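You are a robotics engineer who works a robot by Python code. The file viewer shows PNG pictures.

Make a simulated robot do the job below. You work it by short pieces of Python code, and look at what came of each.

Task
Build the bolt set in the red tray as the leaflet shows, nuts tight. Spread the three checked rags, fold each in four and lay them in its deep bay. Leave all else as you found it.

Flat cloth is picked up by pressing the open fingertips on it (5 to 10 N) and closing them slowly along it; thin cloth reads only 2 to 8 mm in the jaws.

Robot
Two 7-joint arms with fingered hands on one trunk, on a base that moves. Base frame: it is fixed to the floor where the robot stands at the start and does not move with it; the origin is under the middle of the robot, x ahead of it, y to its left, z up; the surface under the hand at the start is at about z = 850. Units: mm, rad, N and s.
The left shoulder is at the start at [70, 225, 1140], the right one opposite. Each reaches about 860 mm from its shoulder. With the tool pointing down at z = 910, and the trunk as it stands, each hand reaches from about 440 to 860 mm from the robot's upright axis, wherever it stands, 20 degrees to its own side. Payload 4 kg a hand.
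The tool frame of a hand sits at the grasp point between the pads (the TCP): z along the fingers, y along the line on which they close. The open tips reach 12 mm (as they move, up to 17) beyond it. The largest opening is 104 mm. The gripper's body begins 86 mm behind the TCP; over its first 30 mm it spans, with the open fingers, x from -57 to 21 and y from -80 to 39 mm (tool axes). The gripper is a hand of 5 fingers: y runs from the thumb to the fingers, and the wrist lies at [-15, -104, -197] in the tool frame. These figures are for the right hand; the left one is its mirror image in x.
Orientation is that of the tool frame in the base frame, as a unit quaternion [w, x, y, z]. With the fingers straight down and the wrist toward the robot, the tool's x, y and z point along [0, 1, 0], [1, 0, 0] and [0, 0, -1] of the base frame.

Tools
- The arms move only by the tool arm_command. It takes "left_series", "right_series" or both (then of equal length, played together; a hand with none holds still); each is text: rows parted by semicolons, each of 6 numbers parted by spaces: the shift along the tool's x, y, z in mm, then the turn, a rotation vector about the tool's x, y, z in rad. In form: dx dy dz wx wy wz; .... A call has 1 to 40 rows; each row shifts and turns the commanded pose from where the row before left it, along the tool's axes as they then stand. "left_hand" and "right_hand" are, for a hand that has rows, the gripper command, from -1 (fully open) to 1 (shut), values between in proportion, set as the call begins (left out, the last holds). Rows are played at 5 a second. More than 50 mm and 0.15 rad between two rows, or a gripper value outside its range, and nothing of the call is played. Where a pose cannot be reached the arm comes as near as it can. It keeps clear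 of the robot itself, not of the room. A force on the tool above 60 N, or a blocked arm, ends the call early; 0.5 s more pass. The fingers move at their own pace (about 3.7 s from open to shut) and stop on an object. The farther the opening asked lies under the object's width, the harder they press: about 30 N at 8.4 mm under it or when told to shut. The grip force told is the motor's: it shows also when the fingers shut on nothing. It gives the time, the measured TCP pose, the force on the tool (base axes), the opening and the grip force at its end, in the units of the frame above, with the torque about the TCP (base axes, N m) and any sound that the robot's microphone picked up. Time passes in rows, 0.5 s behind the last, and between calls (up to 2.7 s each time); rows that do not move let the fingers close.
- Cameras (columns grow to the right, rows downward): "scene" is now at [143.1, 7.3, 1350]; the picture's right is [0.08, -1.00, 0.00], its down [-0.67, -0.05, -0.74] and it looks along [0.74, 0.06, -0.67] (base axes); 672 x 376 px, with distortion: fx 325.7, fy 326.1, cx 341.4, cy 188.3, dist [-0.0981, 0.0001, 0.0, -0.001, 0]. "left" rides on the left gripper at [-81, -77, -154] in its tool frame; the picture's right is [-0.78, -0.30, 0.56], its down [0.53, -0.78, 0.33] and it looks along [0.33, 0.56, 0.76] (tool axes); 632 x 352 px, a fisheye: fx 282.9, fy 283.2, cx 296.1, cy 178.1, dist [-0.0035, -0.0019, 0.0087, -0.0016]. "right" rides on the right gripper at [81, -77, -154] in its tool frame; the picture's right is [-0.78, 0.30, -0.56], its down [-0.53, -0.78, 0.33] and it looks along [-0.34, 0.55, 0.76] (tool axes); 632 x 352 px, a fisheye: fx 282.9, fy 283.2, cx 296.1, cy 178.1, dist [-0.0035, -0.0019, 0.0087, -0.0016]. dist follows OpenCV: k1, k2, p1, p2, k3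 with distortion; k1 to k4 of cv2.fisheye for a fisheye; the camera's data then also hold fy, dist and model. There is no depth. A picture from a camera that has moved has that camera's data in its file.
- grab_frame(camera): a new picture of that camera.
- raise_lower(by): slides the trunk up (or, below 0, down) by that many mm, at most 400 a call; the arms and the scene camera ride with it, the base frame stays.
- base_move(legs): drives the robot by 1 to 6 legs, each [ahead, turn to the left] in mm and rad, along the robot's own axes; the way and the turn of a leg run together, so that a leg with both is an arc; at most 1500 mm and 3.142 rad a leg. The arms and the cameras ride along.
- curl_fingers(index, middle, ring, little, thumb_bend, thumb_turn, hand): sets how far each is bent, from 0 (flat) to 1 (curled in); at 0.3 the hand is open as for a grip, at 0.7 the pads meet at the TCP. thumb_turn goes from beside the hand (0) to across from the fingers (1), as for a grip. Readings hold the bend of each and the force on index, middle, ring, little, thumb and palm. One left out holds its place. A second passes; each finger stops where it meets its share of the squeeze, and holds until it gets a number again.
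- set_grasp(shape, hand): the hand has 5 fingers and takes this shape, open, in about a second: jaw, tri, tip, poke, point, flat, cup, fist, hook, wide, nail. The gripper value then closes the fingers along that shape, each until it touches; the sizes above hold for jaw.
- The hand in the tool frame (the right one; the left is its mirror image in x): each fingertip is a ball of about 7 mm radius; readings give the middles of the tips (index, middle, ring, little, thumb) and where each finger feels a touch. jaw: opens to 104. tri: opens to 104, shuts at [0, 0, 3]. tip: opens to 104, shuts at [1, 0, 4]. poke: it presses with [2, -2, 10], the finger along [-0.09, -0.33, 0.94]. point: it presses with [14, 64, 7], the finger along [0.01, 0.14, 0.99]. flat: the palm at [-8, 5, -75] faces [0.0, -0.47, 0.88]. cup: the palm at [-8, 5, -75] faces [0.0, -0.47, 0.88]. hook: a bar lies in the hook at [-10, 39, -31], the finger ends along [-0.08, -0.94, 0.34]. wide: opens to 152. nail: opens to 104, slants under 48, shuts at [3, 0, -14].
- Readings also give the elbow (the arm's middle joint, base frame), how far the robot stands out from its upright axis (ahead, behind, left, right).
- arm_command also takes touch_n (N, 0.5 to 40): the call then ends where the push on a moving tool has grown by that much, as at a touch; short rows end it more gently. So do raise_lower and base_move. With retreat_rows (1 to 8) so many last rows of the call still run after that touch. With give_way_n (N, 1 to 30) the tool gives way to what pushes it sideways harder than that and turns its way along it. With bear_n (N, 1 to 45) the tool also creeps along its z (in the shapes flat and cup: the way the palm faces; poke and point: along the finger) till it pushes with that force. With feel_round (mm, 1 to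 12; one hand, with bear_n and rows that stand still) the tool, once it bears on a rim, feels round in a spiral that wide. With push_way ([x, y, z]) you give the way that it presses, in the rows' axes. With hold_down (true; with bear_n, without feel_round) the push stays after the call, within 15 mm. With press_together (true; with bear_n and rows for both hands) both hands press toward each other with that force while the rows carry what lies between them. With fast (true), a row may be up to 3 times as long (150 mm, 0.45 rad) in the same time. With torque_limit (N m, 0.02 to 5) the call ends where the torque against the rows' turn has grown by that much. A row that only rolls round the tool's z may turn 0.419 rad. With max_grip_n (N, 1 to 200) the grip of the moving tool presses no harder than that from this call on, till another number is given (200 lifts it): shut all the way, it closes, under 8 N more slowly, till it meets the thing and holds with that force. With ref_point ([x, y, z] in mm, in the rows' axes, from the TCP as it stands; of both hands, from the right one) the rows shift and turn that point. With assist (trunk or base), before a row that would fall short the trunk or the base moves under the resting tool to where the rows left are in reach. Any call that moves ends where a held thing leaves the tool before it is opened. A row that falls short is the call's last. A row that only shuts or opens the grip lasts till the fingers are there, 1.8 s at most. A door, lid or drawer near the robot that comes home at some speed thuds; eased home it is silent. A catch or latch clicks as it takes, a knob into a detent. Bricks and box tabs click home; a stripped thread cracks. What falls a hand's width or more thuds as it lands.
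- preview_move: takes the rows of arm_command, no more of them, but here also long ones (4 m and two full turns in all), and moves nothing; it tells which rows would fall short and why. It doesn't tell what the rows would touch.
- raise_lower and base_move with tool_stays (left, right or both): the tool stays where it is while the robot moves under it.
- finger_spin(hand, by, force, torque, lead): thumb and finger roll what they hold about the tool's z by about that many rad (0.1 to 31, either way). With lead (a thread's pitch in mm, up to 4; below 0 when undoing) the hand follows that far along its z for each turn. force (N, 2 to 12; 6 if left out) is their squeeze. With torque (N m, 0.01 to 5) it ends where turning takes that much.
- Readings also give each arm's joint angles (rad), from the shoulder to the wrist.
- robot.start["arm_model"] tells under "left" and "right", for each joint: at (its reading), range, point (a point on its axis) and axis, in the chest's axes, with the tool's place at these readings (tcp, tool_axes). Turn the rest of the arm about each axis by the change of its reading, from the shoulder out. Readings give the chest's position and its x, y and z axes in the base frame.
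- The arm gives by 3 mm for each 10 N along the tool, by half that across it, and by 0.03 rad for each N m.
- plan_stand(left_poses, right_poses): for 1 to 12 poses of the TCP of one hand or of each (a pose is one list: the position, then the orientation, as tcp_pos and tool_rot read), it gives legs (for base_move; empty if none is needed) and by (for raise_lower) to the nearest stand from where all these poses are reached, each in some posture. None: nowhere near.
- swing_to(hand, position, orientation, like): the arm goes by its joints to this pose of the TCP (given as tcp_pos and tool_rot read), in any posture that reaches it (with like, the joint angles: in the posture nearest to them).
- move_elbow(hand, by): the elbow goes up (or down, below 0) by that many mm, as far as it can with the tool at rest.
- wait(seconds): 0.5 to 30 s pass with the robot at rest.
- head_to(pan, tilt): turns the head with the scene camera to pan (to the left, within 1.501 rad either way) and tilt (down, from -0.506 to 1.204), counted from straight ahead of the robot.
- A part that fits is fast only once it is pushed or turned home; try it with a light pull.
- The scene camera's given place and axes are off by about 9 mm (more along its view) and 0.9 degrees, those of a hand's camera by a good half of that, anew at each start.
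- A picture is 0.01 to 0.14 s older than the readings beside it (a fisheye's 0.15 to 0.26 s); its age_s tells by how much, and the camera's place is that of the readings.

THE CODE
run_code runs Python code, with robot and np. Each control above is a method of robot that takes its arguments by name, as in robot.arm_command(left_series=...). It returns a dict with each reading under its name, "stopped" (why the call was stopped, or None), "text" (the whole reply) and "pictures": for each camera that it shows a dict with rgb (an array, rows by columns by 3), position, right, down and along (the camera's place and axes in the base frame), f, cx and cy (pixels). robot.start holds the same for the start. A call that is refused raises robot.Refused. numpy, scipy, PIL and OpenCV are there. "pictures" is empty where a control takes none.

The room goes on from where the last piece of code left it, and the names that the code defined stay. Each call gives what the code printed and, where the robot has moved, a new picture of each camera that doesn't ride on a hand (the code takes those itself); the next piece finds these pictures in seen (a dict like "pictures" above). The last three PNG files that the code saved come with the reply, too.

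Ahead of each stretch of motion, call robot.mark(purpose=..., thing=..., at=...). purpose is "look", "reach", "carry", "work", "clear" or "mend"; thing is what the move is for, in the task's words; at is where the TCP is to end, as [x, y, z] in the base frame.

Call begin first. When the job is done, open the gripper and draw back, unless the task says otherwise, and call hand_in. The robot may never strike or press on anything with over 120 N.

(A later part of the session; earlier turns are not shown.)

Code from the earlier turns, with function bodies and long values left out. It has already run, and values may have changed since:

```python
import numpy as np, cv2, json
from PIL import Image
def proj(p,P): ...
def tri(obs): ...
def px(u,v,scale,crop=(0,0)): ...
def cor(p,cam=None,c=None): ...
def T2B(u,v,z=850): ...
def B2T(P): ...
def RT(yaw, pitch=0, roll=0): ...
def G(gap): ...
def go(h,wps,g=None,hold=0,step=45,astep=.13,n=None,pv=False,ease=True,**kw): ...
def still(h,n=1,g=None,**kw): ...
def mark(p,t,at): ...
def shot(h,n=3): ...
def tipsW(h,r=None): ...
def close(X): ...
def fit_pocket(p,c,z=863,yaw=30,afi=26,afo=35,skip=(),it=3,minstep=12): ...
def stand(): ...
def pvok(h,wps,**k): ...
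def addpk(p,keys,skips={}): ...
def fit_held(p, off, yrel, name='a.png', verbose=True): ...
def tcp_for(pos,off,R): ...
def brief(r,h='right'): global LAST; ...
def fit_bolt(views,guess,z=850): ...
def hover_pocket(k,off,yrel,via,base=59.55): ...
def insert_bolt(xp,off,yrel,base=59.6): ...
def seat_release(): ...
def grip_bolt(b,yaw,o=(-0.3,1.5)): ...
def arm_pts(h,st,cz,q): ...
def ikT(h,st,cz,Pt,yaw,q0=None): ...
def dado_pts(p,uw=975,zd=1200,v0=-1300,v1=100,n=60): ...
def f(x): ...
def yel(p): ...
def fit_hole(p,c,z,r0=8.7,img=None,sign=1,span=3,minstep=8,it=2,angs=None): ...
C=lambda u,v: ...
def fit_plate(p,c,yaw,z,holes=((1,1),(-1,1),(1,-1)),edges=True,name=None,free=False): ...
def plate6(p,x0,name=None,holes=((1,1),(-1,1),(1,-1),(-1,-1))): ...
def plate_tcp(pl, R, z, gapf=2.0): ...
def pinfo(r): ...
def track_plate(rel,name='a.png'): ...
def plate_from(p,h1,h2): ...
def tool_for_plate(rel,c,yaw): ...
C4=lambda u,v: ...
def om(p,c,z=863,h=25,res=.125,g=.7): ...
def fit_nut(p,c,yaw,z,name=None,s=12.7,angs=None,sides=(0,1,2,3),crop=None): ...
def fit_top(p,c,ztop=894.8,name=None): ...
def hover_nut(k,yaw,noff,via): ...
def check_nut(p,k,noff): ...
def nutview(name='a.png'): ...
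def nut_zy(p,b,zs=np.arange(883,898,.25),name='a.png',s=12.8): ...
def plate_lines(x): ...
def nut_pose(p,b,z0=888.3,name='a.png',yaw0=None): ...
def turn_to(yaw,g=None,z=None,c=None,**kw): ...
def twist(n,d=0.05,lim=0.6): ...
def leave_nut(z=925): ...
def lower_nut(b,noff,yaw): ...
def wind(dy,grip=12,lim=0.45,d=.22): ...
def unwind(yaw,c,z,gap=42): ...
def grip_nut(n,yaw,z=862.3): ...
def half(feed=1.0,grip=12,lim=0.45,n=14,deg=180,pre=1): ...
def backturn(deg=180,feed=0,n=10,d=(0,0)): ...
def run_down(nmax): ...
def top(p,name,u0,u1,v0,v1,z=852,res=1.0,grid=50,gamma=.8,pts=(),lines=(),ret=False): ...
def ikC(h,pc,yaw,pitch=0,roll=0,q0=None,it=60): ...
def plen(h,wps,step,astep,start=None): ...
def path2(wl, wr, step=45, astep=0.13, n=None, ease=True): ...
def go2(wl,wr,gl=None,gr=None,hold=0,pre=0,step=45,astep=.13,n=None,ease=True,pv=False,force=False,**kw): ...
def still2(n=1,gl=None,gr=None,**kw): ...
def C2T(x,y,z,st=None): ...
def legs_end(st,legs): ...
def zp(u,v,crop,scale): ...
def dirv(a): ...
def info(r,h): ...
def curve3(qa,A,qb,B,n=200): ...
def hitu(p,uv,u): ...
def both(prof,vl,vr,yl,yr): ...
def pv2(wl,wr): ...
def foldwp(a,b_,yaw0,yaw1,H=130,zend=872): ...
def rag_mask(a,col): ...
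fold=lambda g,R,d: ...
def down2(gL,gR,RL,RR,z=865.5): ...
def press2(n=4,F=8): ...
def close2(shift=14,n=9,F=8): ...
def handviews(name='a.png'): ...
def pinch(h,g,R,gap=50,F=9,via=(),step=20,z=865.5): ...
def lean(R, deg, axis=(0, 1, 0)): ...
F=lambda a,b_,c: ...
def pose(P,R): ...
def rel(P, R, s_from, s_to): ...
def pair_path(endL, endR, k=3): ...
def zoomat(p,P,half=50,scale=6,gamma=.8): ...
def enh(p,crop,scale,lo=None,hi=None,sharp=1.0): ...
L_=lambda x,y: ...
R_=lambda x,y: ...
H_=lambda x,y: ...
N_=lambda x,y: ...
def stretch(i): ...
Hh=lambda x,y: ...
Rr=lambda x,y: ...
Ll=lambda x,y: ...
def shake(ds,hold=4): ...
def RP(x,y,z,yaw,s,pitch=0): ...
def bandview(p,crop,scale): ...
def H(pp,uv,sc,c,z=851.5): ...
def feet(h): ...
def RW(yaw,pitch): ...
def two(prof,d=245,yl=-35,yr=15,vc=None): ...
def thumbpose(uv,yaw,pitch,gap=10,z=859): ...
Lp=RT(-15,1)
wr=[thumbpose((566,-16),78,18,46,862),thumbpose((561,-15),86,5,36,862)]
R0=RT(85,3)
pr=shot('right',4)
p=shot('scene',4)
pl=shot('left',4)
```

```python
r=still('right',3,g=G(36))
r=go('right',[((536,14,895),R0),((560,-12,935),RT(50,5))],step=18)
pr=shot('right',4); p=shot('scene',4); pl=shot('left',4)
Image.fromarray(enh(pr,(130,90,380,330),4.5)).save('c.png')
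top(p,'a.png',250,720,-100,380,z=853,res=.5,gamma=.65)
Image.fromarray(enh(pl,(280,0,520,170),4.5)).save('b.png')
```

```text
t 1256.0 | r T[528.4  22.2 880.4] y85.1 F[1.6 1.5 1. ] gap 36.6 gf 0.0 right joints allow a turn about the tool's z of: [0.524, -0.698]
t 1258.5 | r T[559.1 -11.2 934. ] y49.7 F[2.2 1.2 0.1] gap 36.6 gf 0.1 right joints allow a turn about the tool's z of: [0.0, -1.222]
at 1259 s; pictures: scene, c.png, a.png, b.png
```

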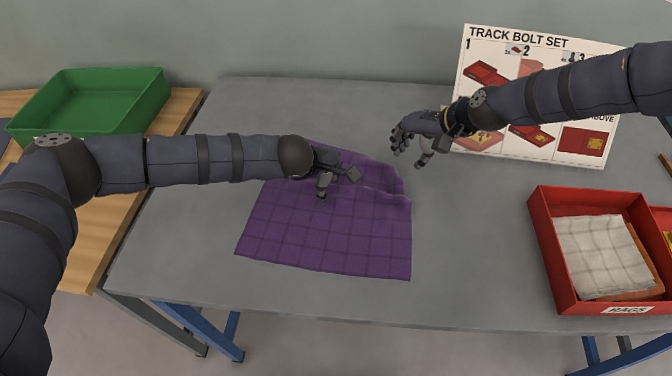

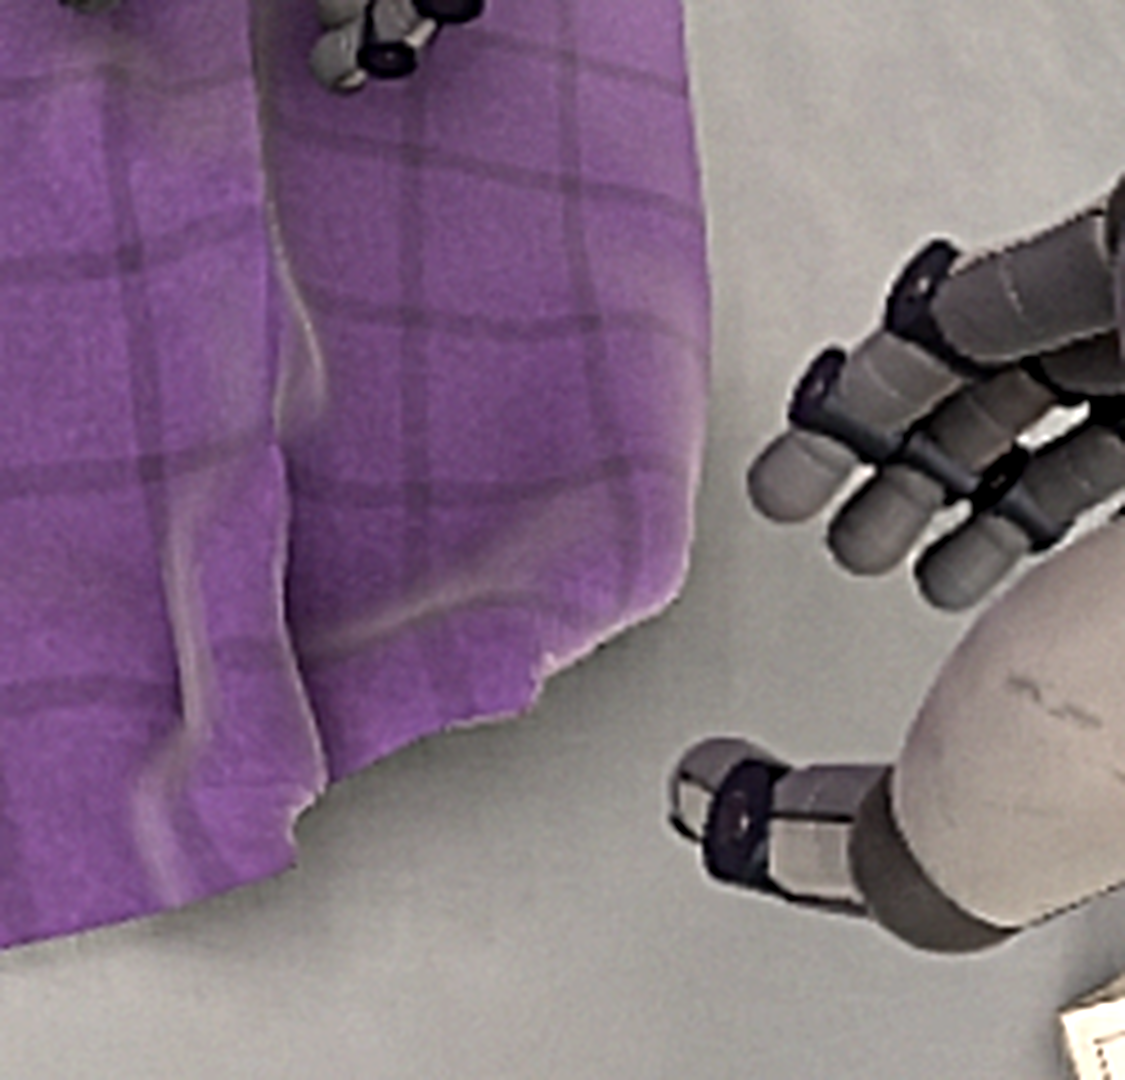

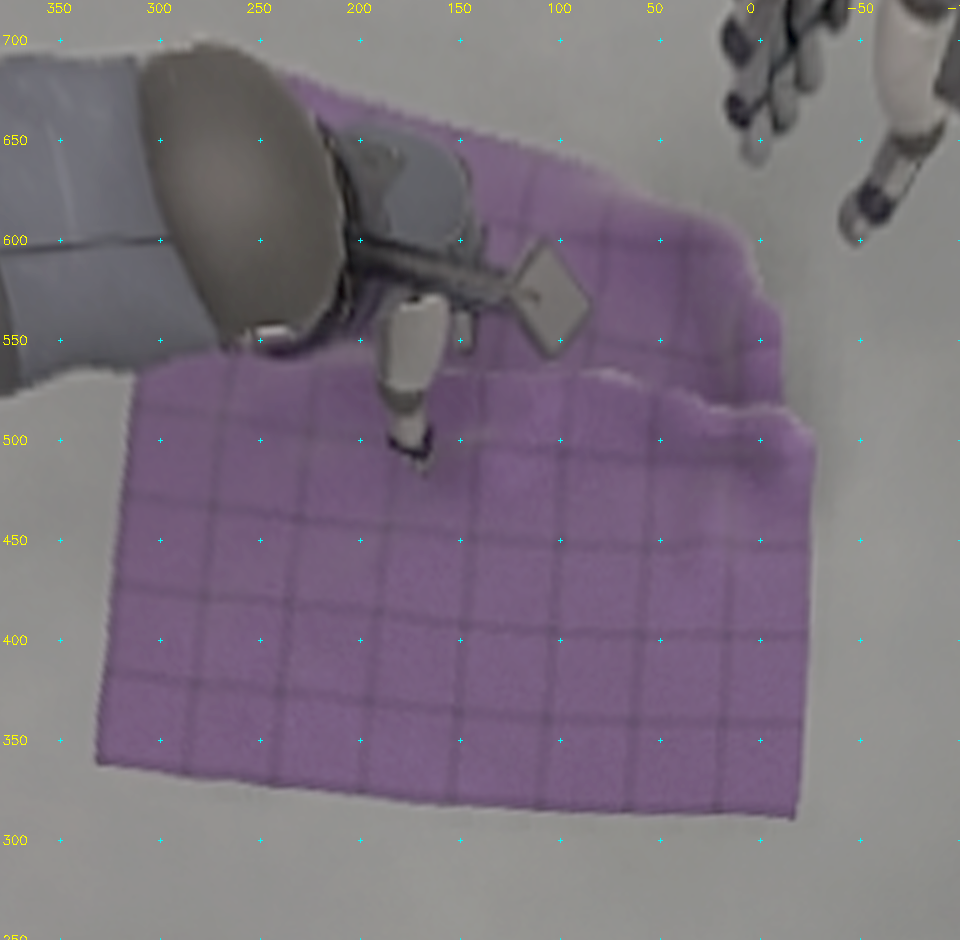

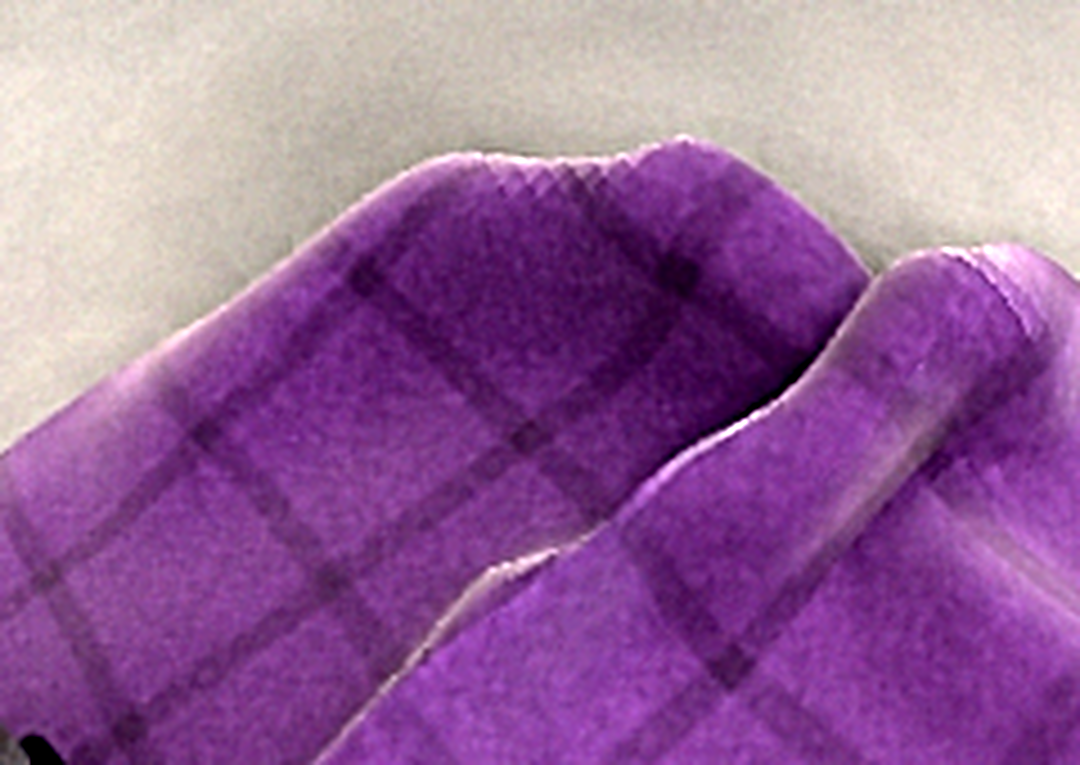

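```python
cr=(130,90,380,330); cl=(280,0,520,170)
for k,(a,b) in dict(cross1=((680,272),(415,610)),hemtip=((685,138),(533,708)),hemline=((755,185),(440,728)),top=((460,153),(682,592)),cross2=((365,278),(625,465)),cross3=((525,437),(418,497)),wave=((960,247),(322,790))).items():
    X,e=tri([(cor(pl),px(*a,4.5,cl)),(cor(pr),px(*b,4.5,cr))]); print(k,np.round(B2T(X),1),e)
a=top(pr,None,440,660,-80,120,z=852,res=.3,grid=20,gamma=.6,ret=True); b=top(p,None,440,660,-80,120,z=852,res=.3,grid=20,gamma=.6,ret=True)
Image.fromarray(np.hstack([a,b])).save('a.png'); print(B2T(pr['position']),B2T(pl['position']))
```

```text
cross1 [526.1  14.5 877.1] [array([0.8, 0.4]), array([ 0.6, -0.4])]
hemtip [540.9  -7.5 880.6] [array([0.3, 0.1]), array([ 0.2, -0.2])]
hemline [525.2  -6.4 877.7] [array([2.1, 1. ]), array([ 1.7, -1.1])]
top [584.4   8.4 872.8] [array([-0.9, -0.4]), array([-0.7,  0.5])]
cross2 [584.2  38.2 867.9] [array([-0.9, -0.4]), array([-0.7,  0.5])]
cross3 [544.8  42.7 852. ] [array([0.6, 0.3]), array([ 0.5, -0.3])]
wave [496.8 -13.2 877.6] [array([-4. , -2.3]), array([-3.6,  1.7])]
[ 439.32  -28.59 1081.8 ] [ 423.15  102.16 1015.4 ]
at 1259 s; pictures: a.png
```

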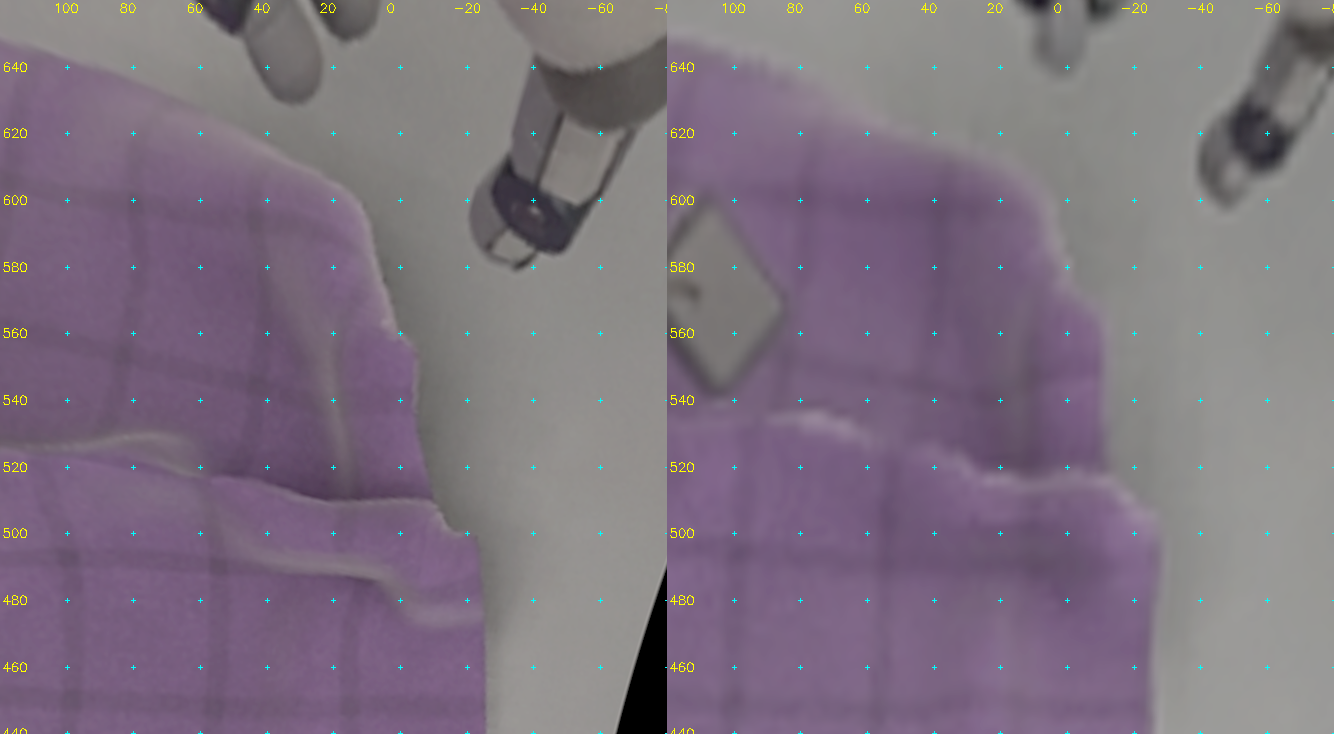

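```python
Y,Pp,Gp=62,30,58
w1=[thumbpose((512,-50),55,22,Gp,895),thumbpose((508,-34),Y,Pp,Gp,865),thumbpose((521,-2),Y,Pp,Gp,862),thumbpose((531,20),Y,Pp,Gp,864)]
w2=[thumbpose((560,20),Y,Pp,Gp,872),thumbpose((610,2),55,Pp,Gp,872),thumbpose((668,-22),42,Pp,Gp,868)]
print(pvok('right',w1+w2))
mark('mend','purple checked rag',tuple(w2[-1][0]))
r=go('right',w1,g=G(Gp),step=14)
pr=shot('right',4); p=shot('scene',4); pl=shot('left',4)
Image.fromarray(enh(pr,(130,110,380,350),4.5)).save('c.png')
Image.fromarray(enh(p,(350,120,480,220),8)).save('a.png')
```

```text
True
t 1261.1 | r T[545.7  45.9 885.6] y62.3 F[ 0.1  0.1 -0.4] gap 56.4 gf 0.1 right joints allow a turn about the tool's z of: [3.665, -4.887]
at 1261 s; pictures: scene, c.png, a.png
```

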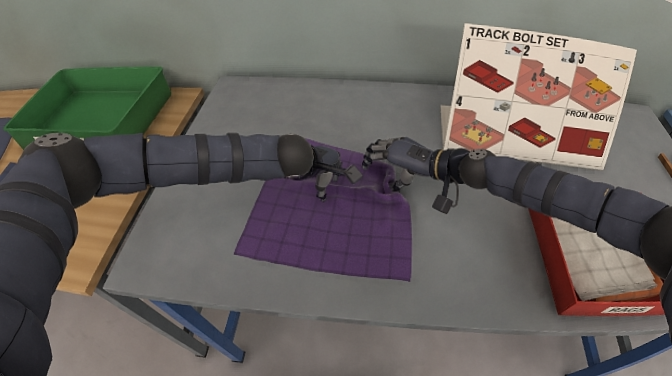

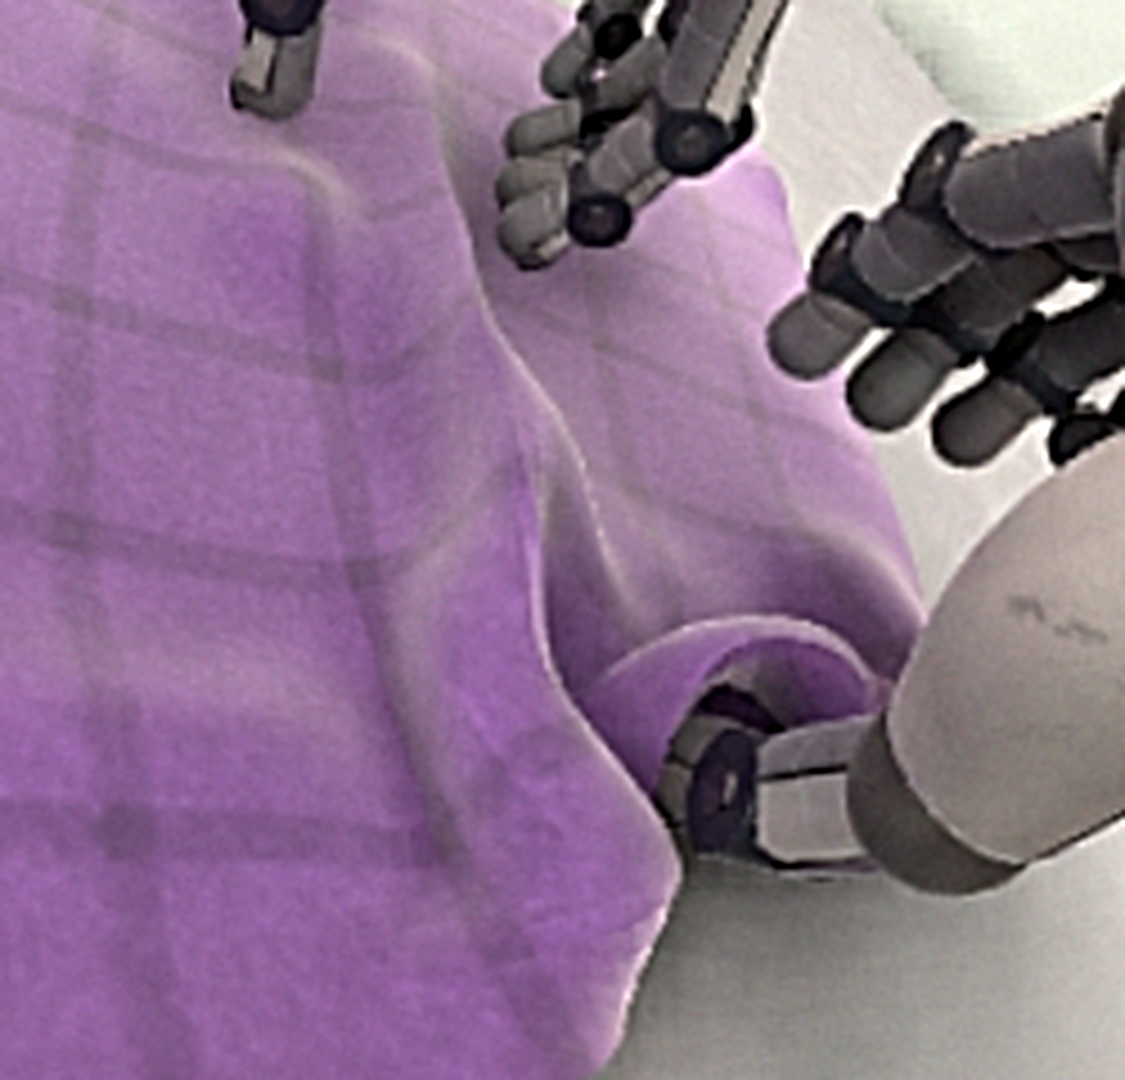

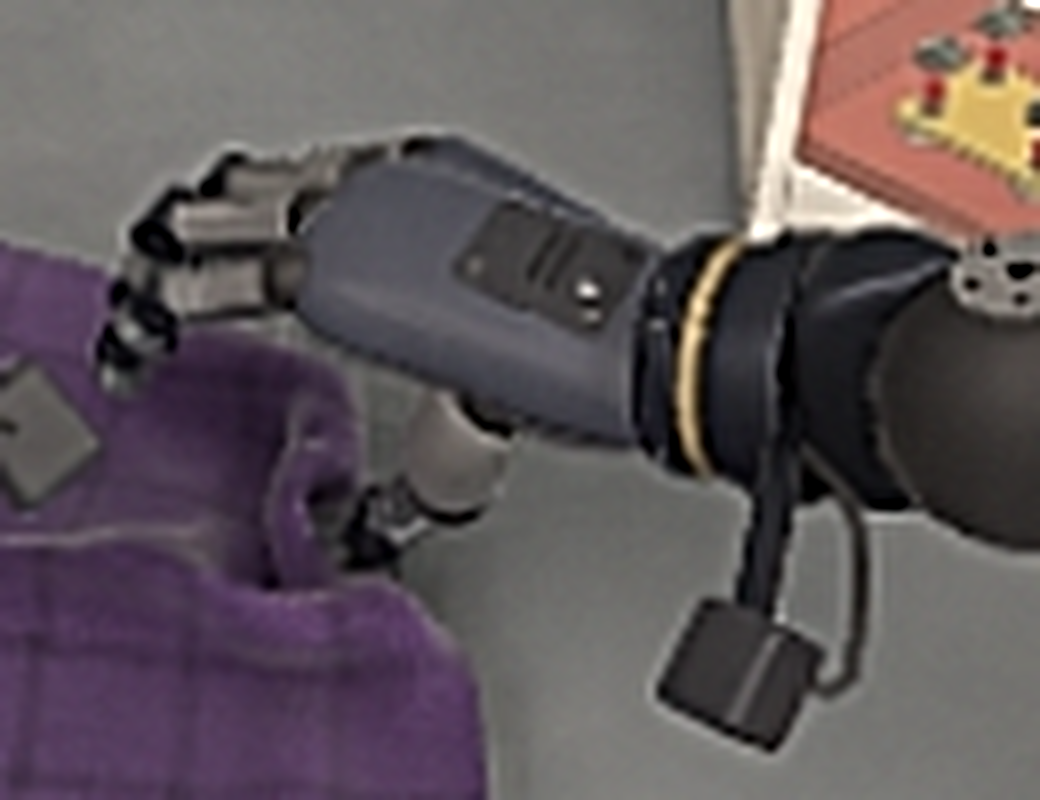

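```python
w2=[thumbpose((545,28),Y,Pp,Gp,869),thumbpose((575,24),Y,Pp,Gp,871),thumbpose((612,8),55,Pp,Gp,871)]
r=go('right',w2,step=11)
pr=shot('right',4); p=shot('scene',4); pl=shot('left',4)
Image.fromarray(enh(pr,(130,110,380,350),4.5)).save('c.png')
Image.fromarray(enh(p,(350,110,480,210),8)).save('a.png')
Image.fromarray(enh(pl,(260,0,500,170),4.5)).save('b.png')
```

```text
t 1263.6 | r T[629.2  33.3 891.8] y54.9 F[-0.9  2.5  0.9] gap 56.4 gf 0.1 right joints allow a turn about the tool's z of: [2.793, -0.524]
at 1264 s; pictures: scene, c.png, a.png, b.png
```

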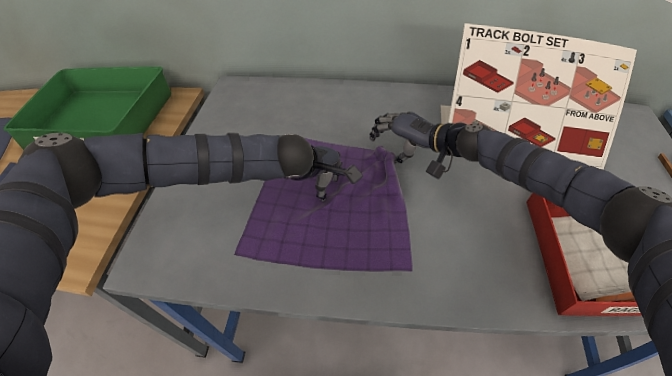

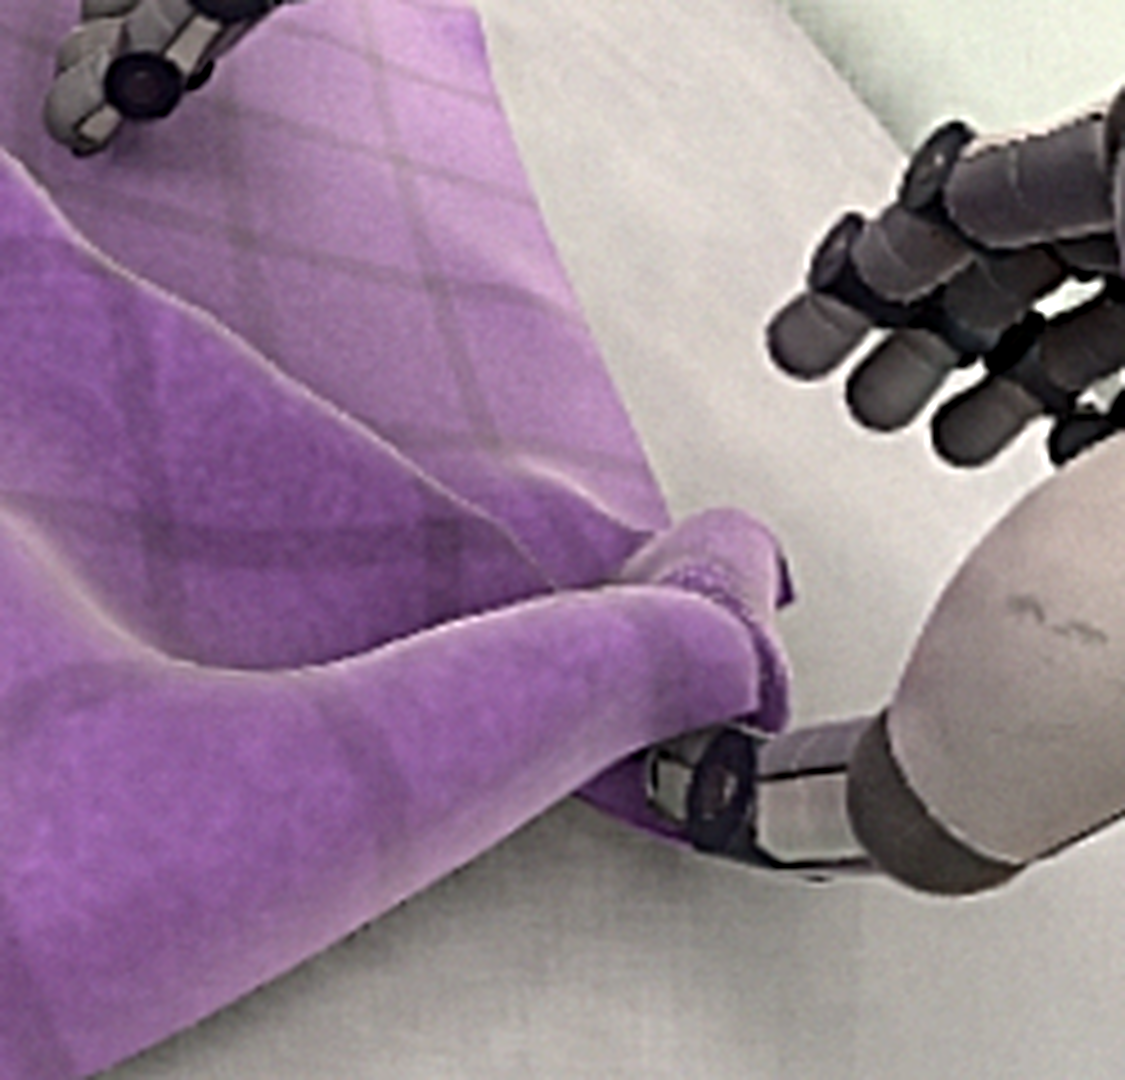

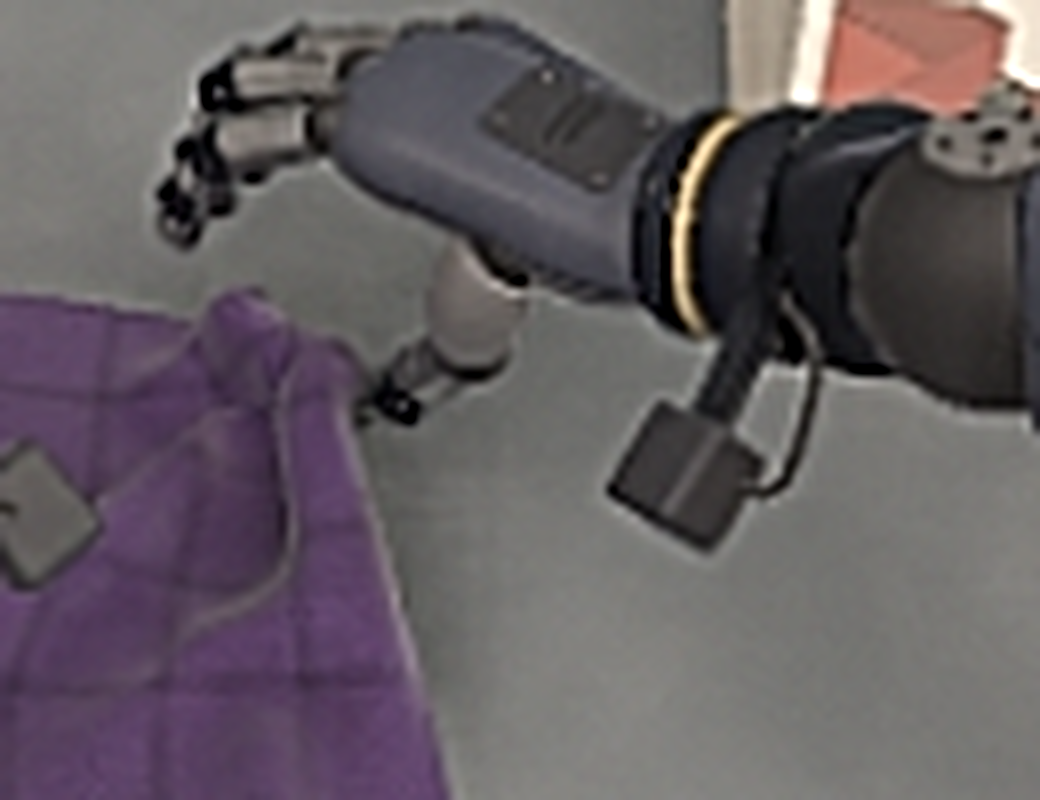

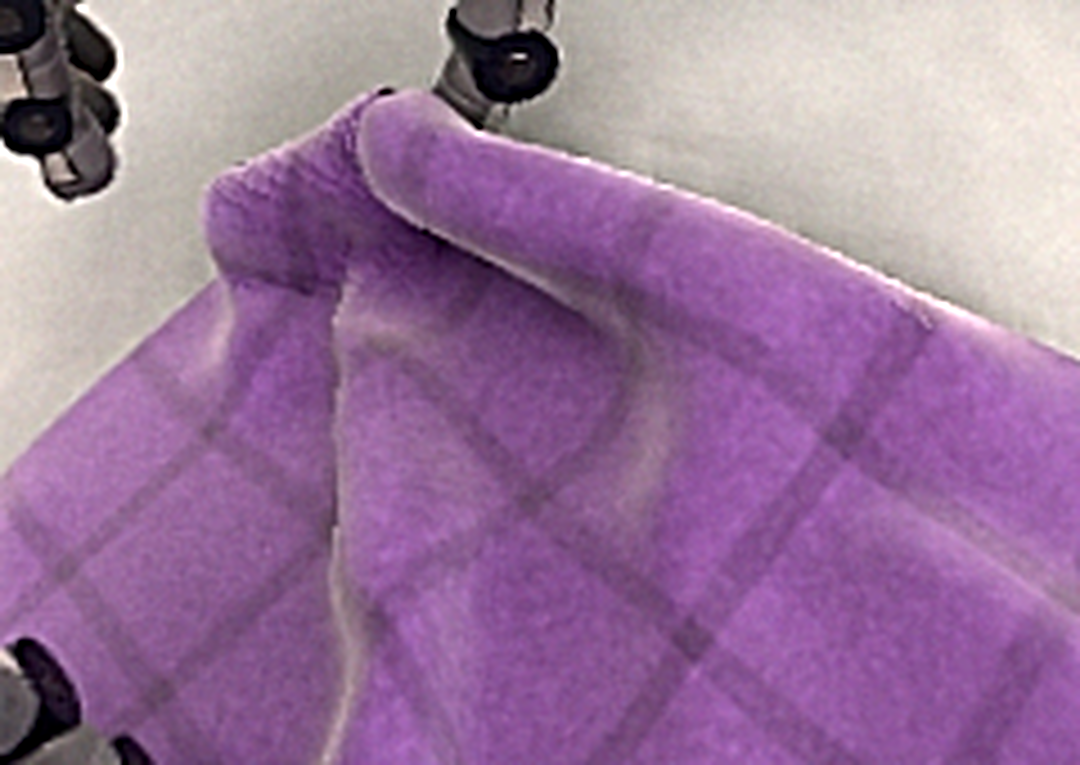

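```python
top(p,'a.png',250,720,-100,380,z=853,res=.5,gamma=.65)
Lq=RT(-50,1)
wl=[((520,160,885),Lp),((470,115,905),RT(-32,1)),((412,42,885),Lq),((412,38,861.3),Lq)]
print(pvok('left',wl+[((360,38,861.3),Lq)]))
```

```text
True
at 1264 s; pictures: scene, a.png
```

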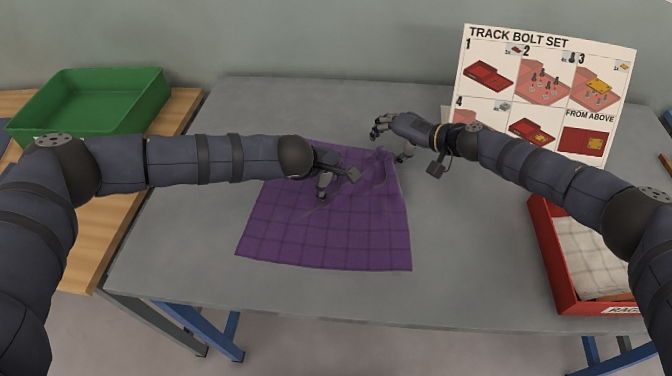

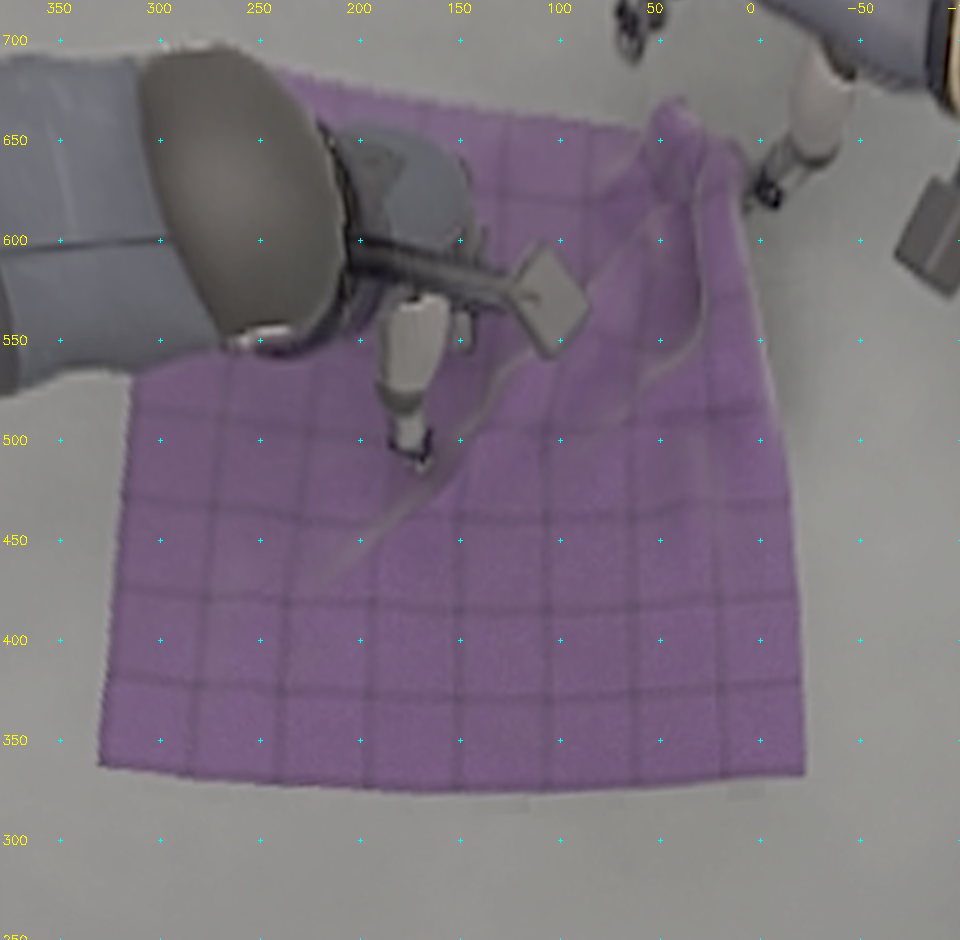

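```python
r=go('left',wl,step=30)
r=go2([((408,38,861.3),Lq),((402,38,861.3),Lq)],[thumbpose((635,0),52,Pp,Gp,870),thumbpose((658,-6),48,Pp,Gp,868)],step=9)
pr=shot('right',4); p=shot('scene',4); pl=shot('left',4)
Image.fromarray(enh(pr,(130,110,380,350),4.5)).save('c.png')
top(p,'a.png',250,720,-100,380,z=853,res=.5,gamma=.65)
```

```text
t 1265.8 | l T[412.   37.7 862.3] y-50.2 F[-0.6  1.2  4.5] gap 46.8 gf 0.0 left joints allow a turn about the tool's z of: [0.349, -2.618]
t 1267.6 | l T[403.   37.3 862.7] y-49.9 F[2.1 1.9 7. ] gap 46.8 gf 0.1 | r T[678.   16.5 888.8] y47.9 F[-1.2  2.1  0.4] gap 56.4 gf 0.1 left joints allow a turn about the tool's z of: [0.349, -2.618] right joints allow a turn about the tool's z of: [2.269, -0.175]
at 1268 s; pictures: scene, c.png, a.png
```

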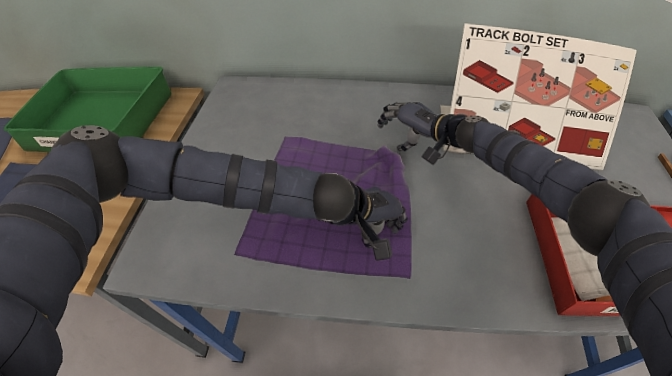

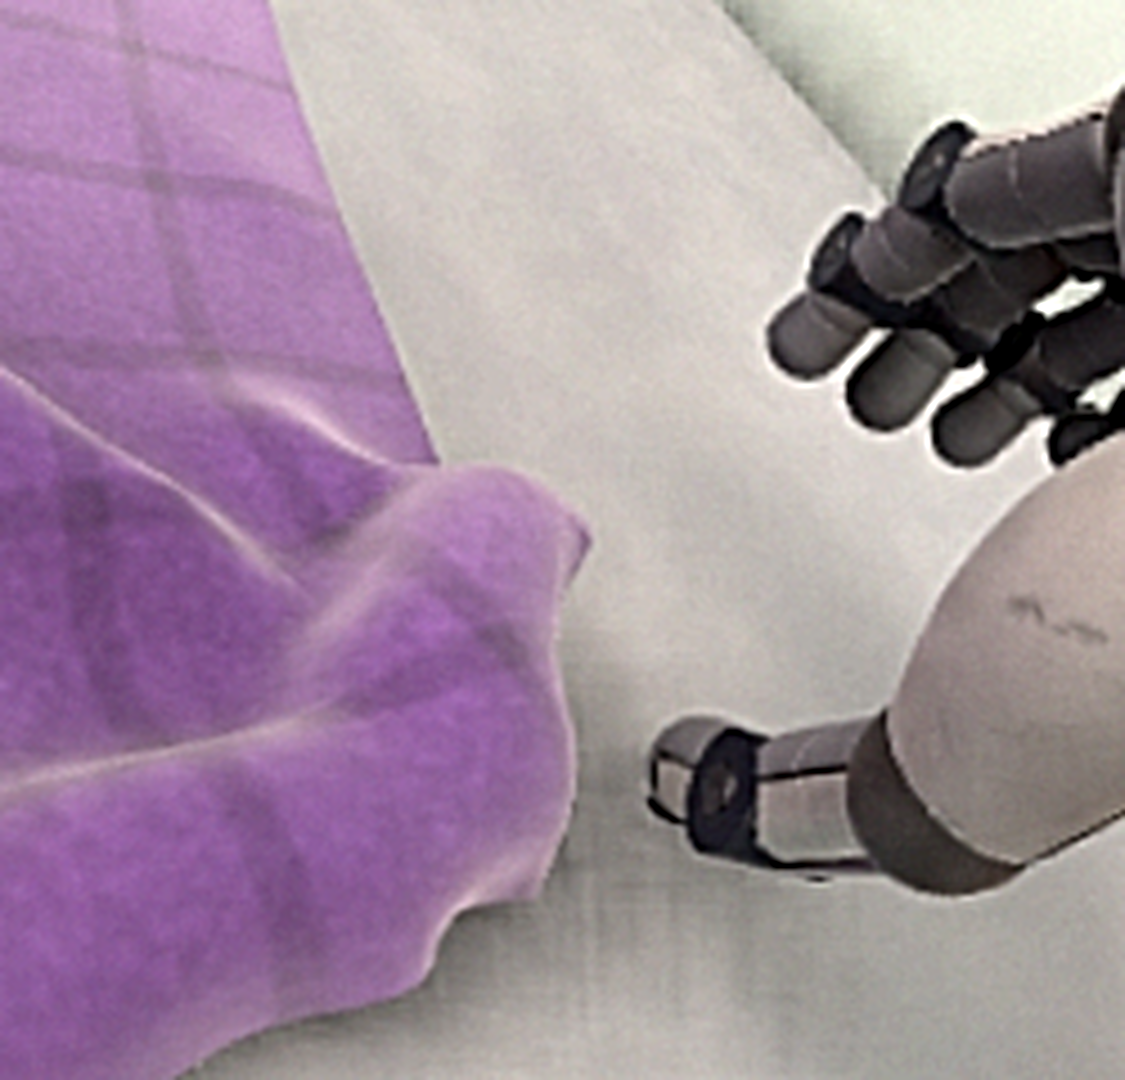

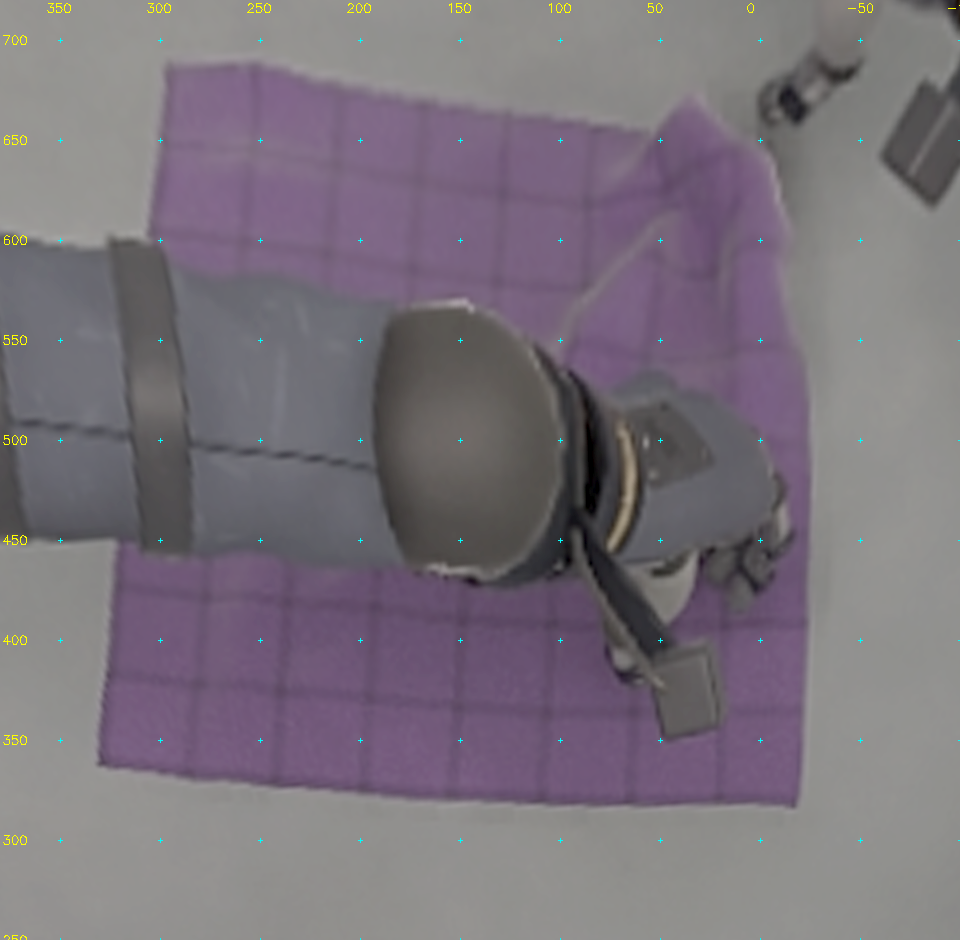

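```python
p=shot('scene',10); pr=shot('right',8)
cs=(355,130,425,200); Image.fromarray(enh(p,cs,14)).save('a.png')
cr=(140,190,290,350); Image.fromarray(enh(pr,cr,7)).save('c.png')
a=top(pr,None,520,720,-70,110,z=852,res=.28,grid=20,gamma=.6,ret=True); b=top(p,None,520,720,-70,110,z=852,res=.28,grid=20,gamma=.6,ret=True)
Image.fromarray(np.hstack([a,b])).save('b.png'); print(B2T(pr['position']))
```

```text
[520.86 -36.5  983.9 ]
at 1268 s; pictures: a.png, c.png, b.png
```

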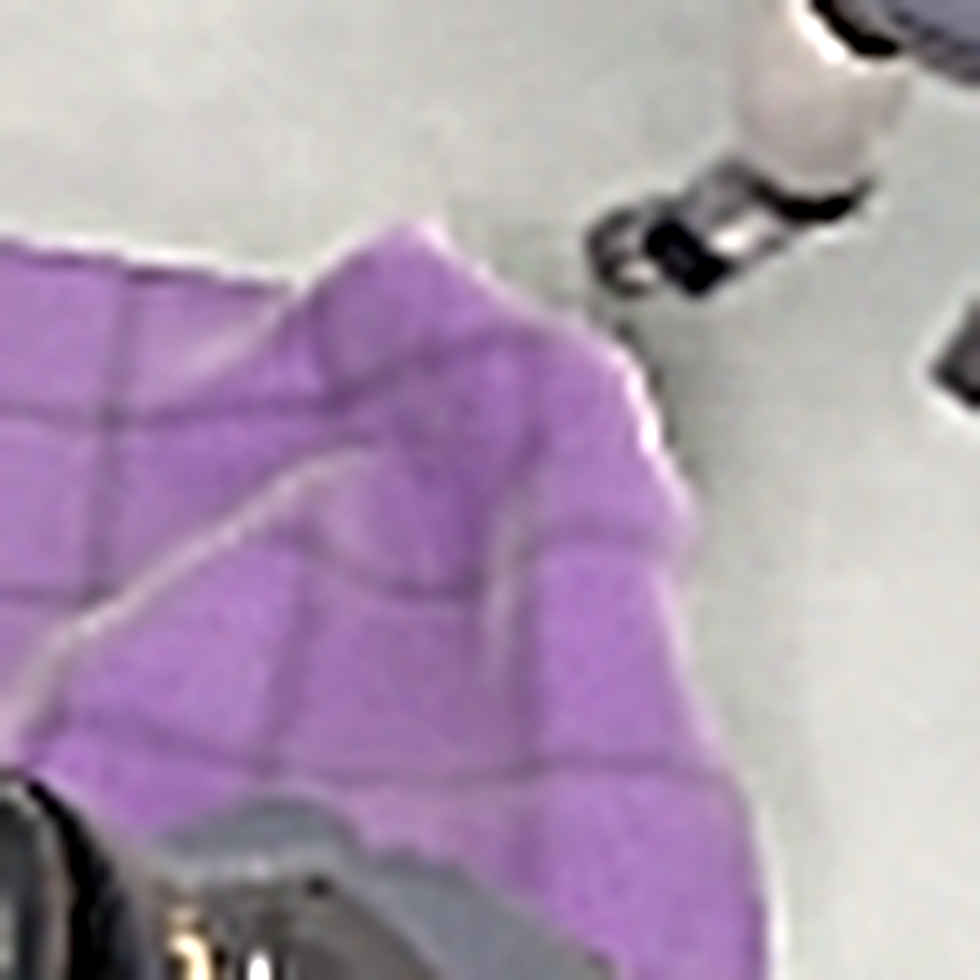

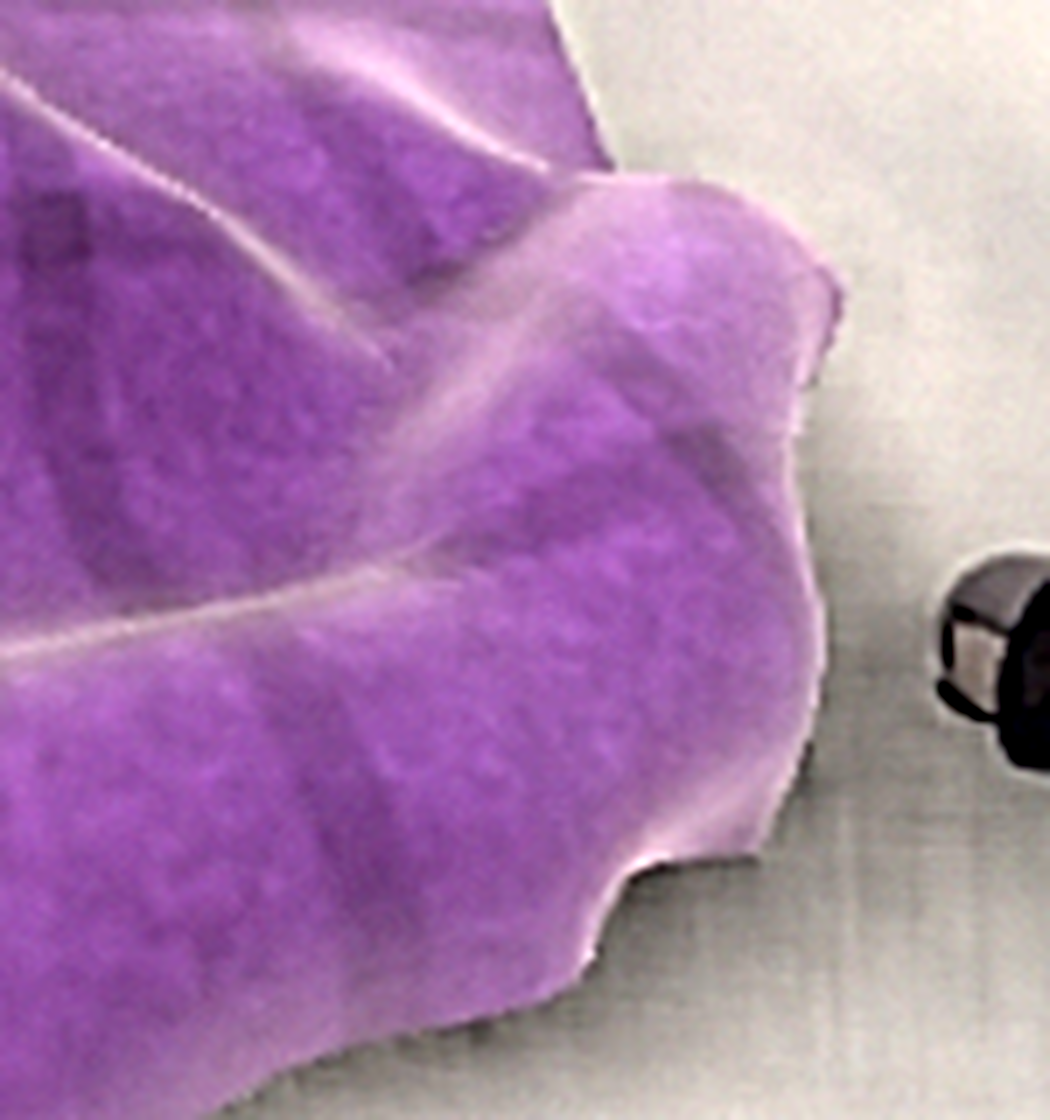

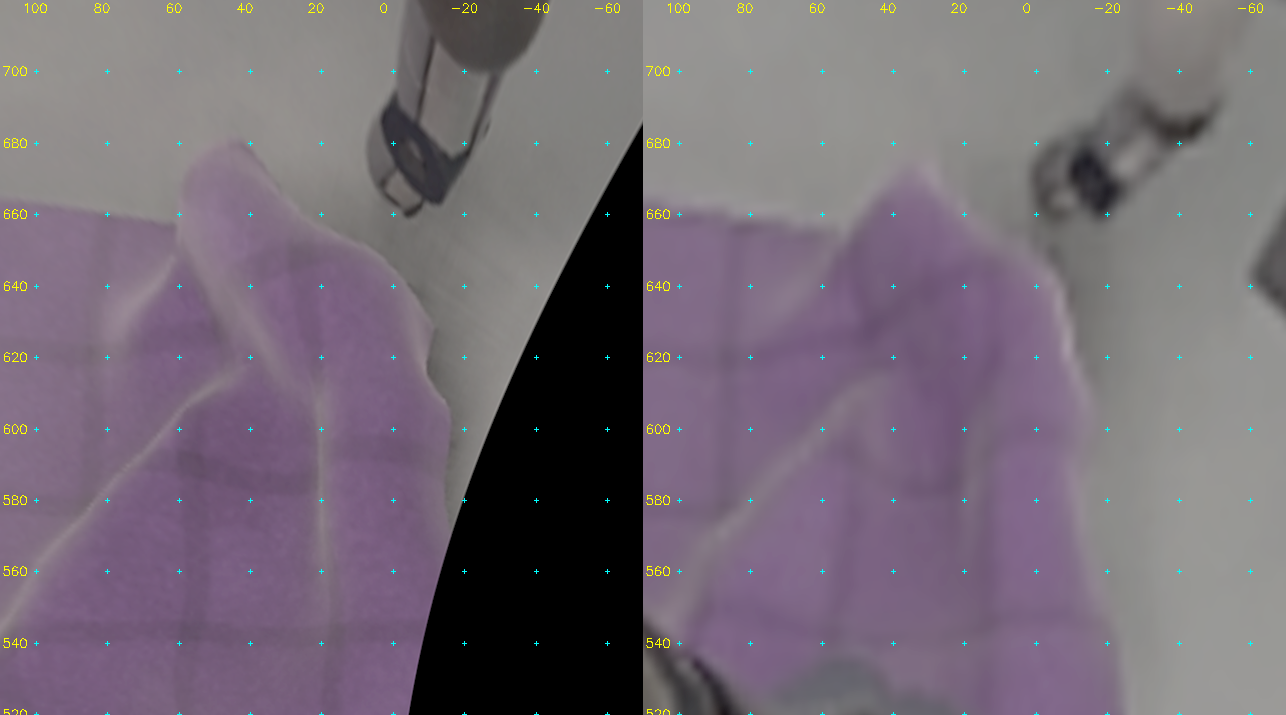

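```python
pl=shot('left',8); c=proj(pl,T2B(610,10,865)); print(c,B2T(pl['position']))
c=c.astype(int); cl=(c[0]-50,max(0,c[1]-40),c[0]+50,max(0,c[1]-40)+80); Image.fromarray(enh(pl,cl,10)).save('b.png'); print(cl)
for k,(a,b) in dict(cross77=((540,340),(695,440)),bump=((690,520),(585,965)),line6=((665,545),(395,985)),cross67=((535,548),(270,650)),top=((415,222),(740,185))).items():
    X,e=tri([(cor(p),px(*a,14,cs)),(cor(pr),px(*b,7,cr))]); print(k,np.round(B2T(X),1),e)
```

```text
[168.82 169.93] [ 288.56   46.99 1014.  ]
(np.int64(118), np.int64(129), np.int64(218), np.int64(209))
cross77 [617.5  13.9 880.6] [array([ 0. , -0.3]), array([-1. ,  0.5])]
bump [607.8 -15.1 849.1] [array([-0.2, -0.5]), array([-1.3,  1.9])]
line6 [589.5 -10.8 857.9] [array([0.5, 0.7]), array([ 1.8, -3.9])]
cross67 [589.1  13.1 859. ] [array([-0.1, -0.3]), array([-0.9,  1. ])]
top [638.5  36.1 883.3] [array([-0.2,  0.7]), array([ 2.8, -1. ])]
at 1268 s; pictures: b.png
```

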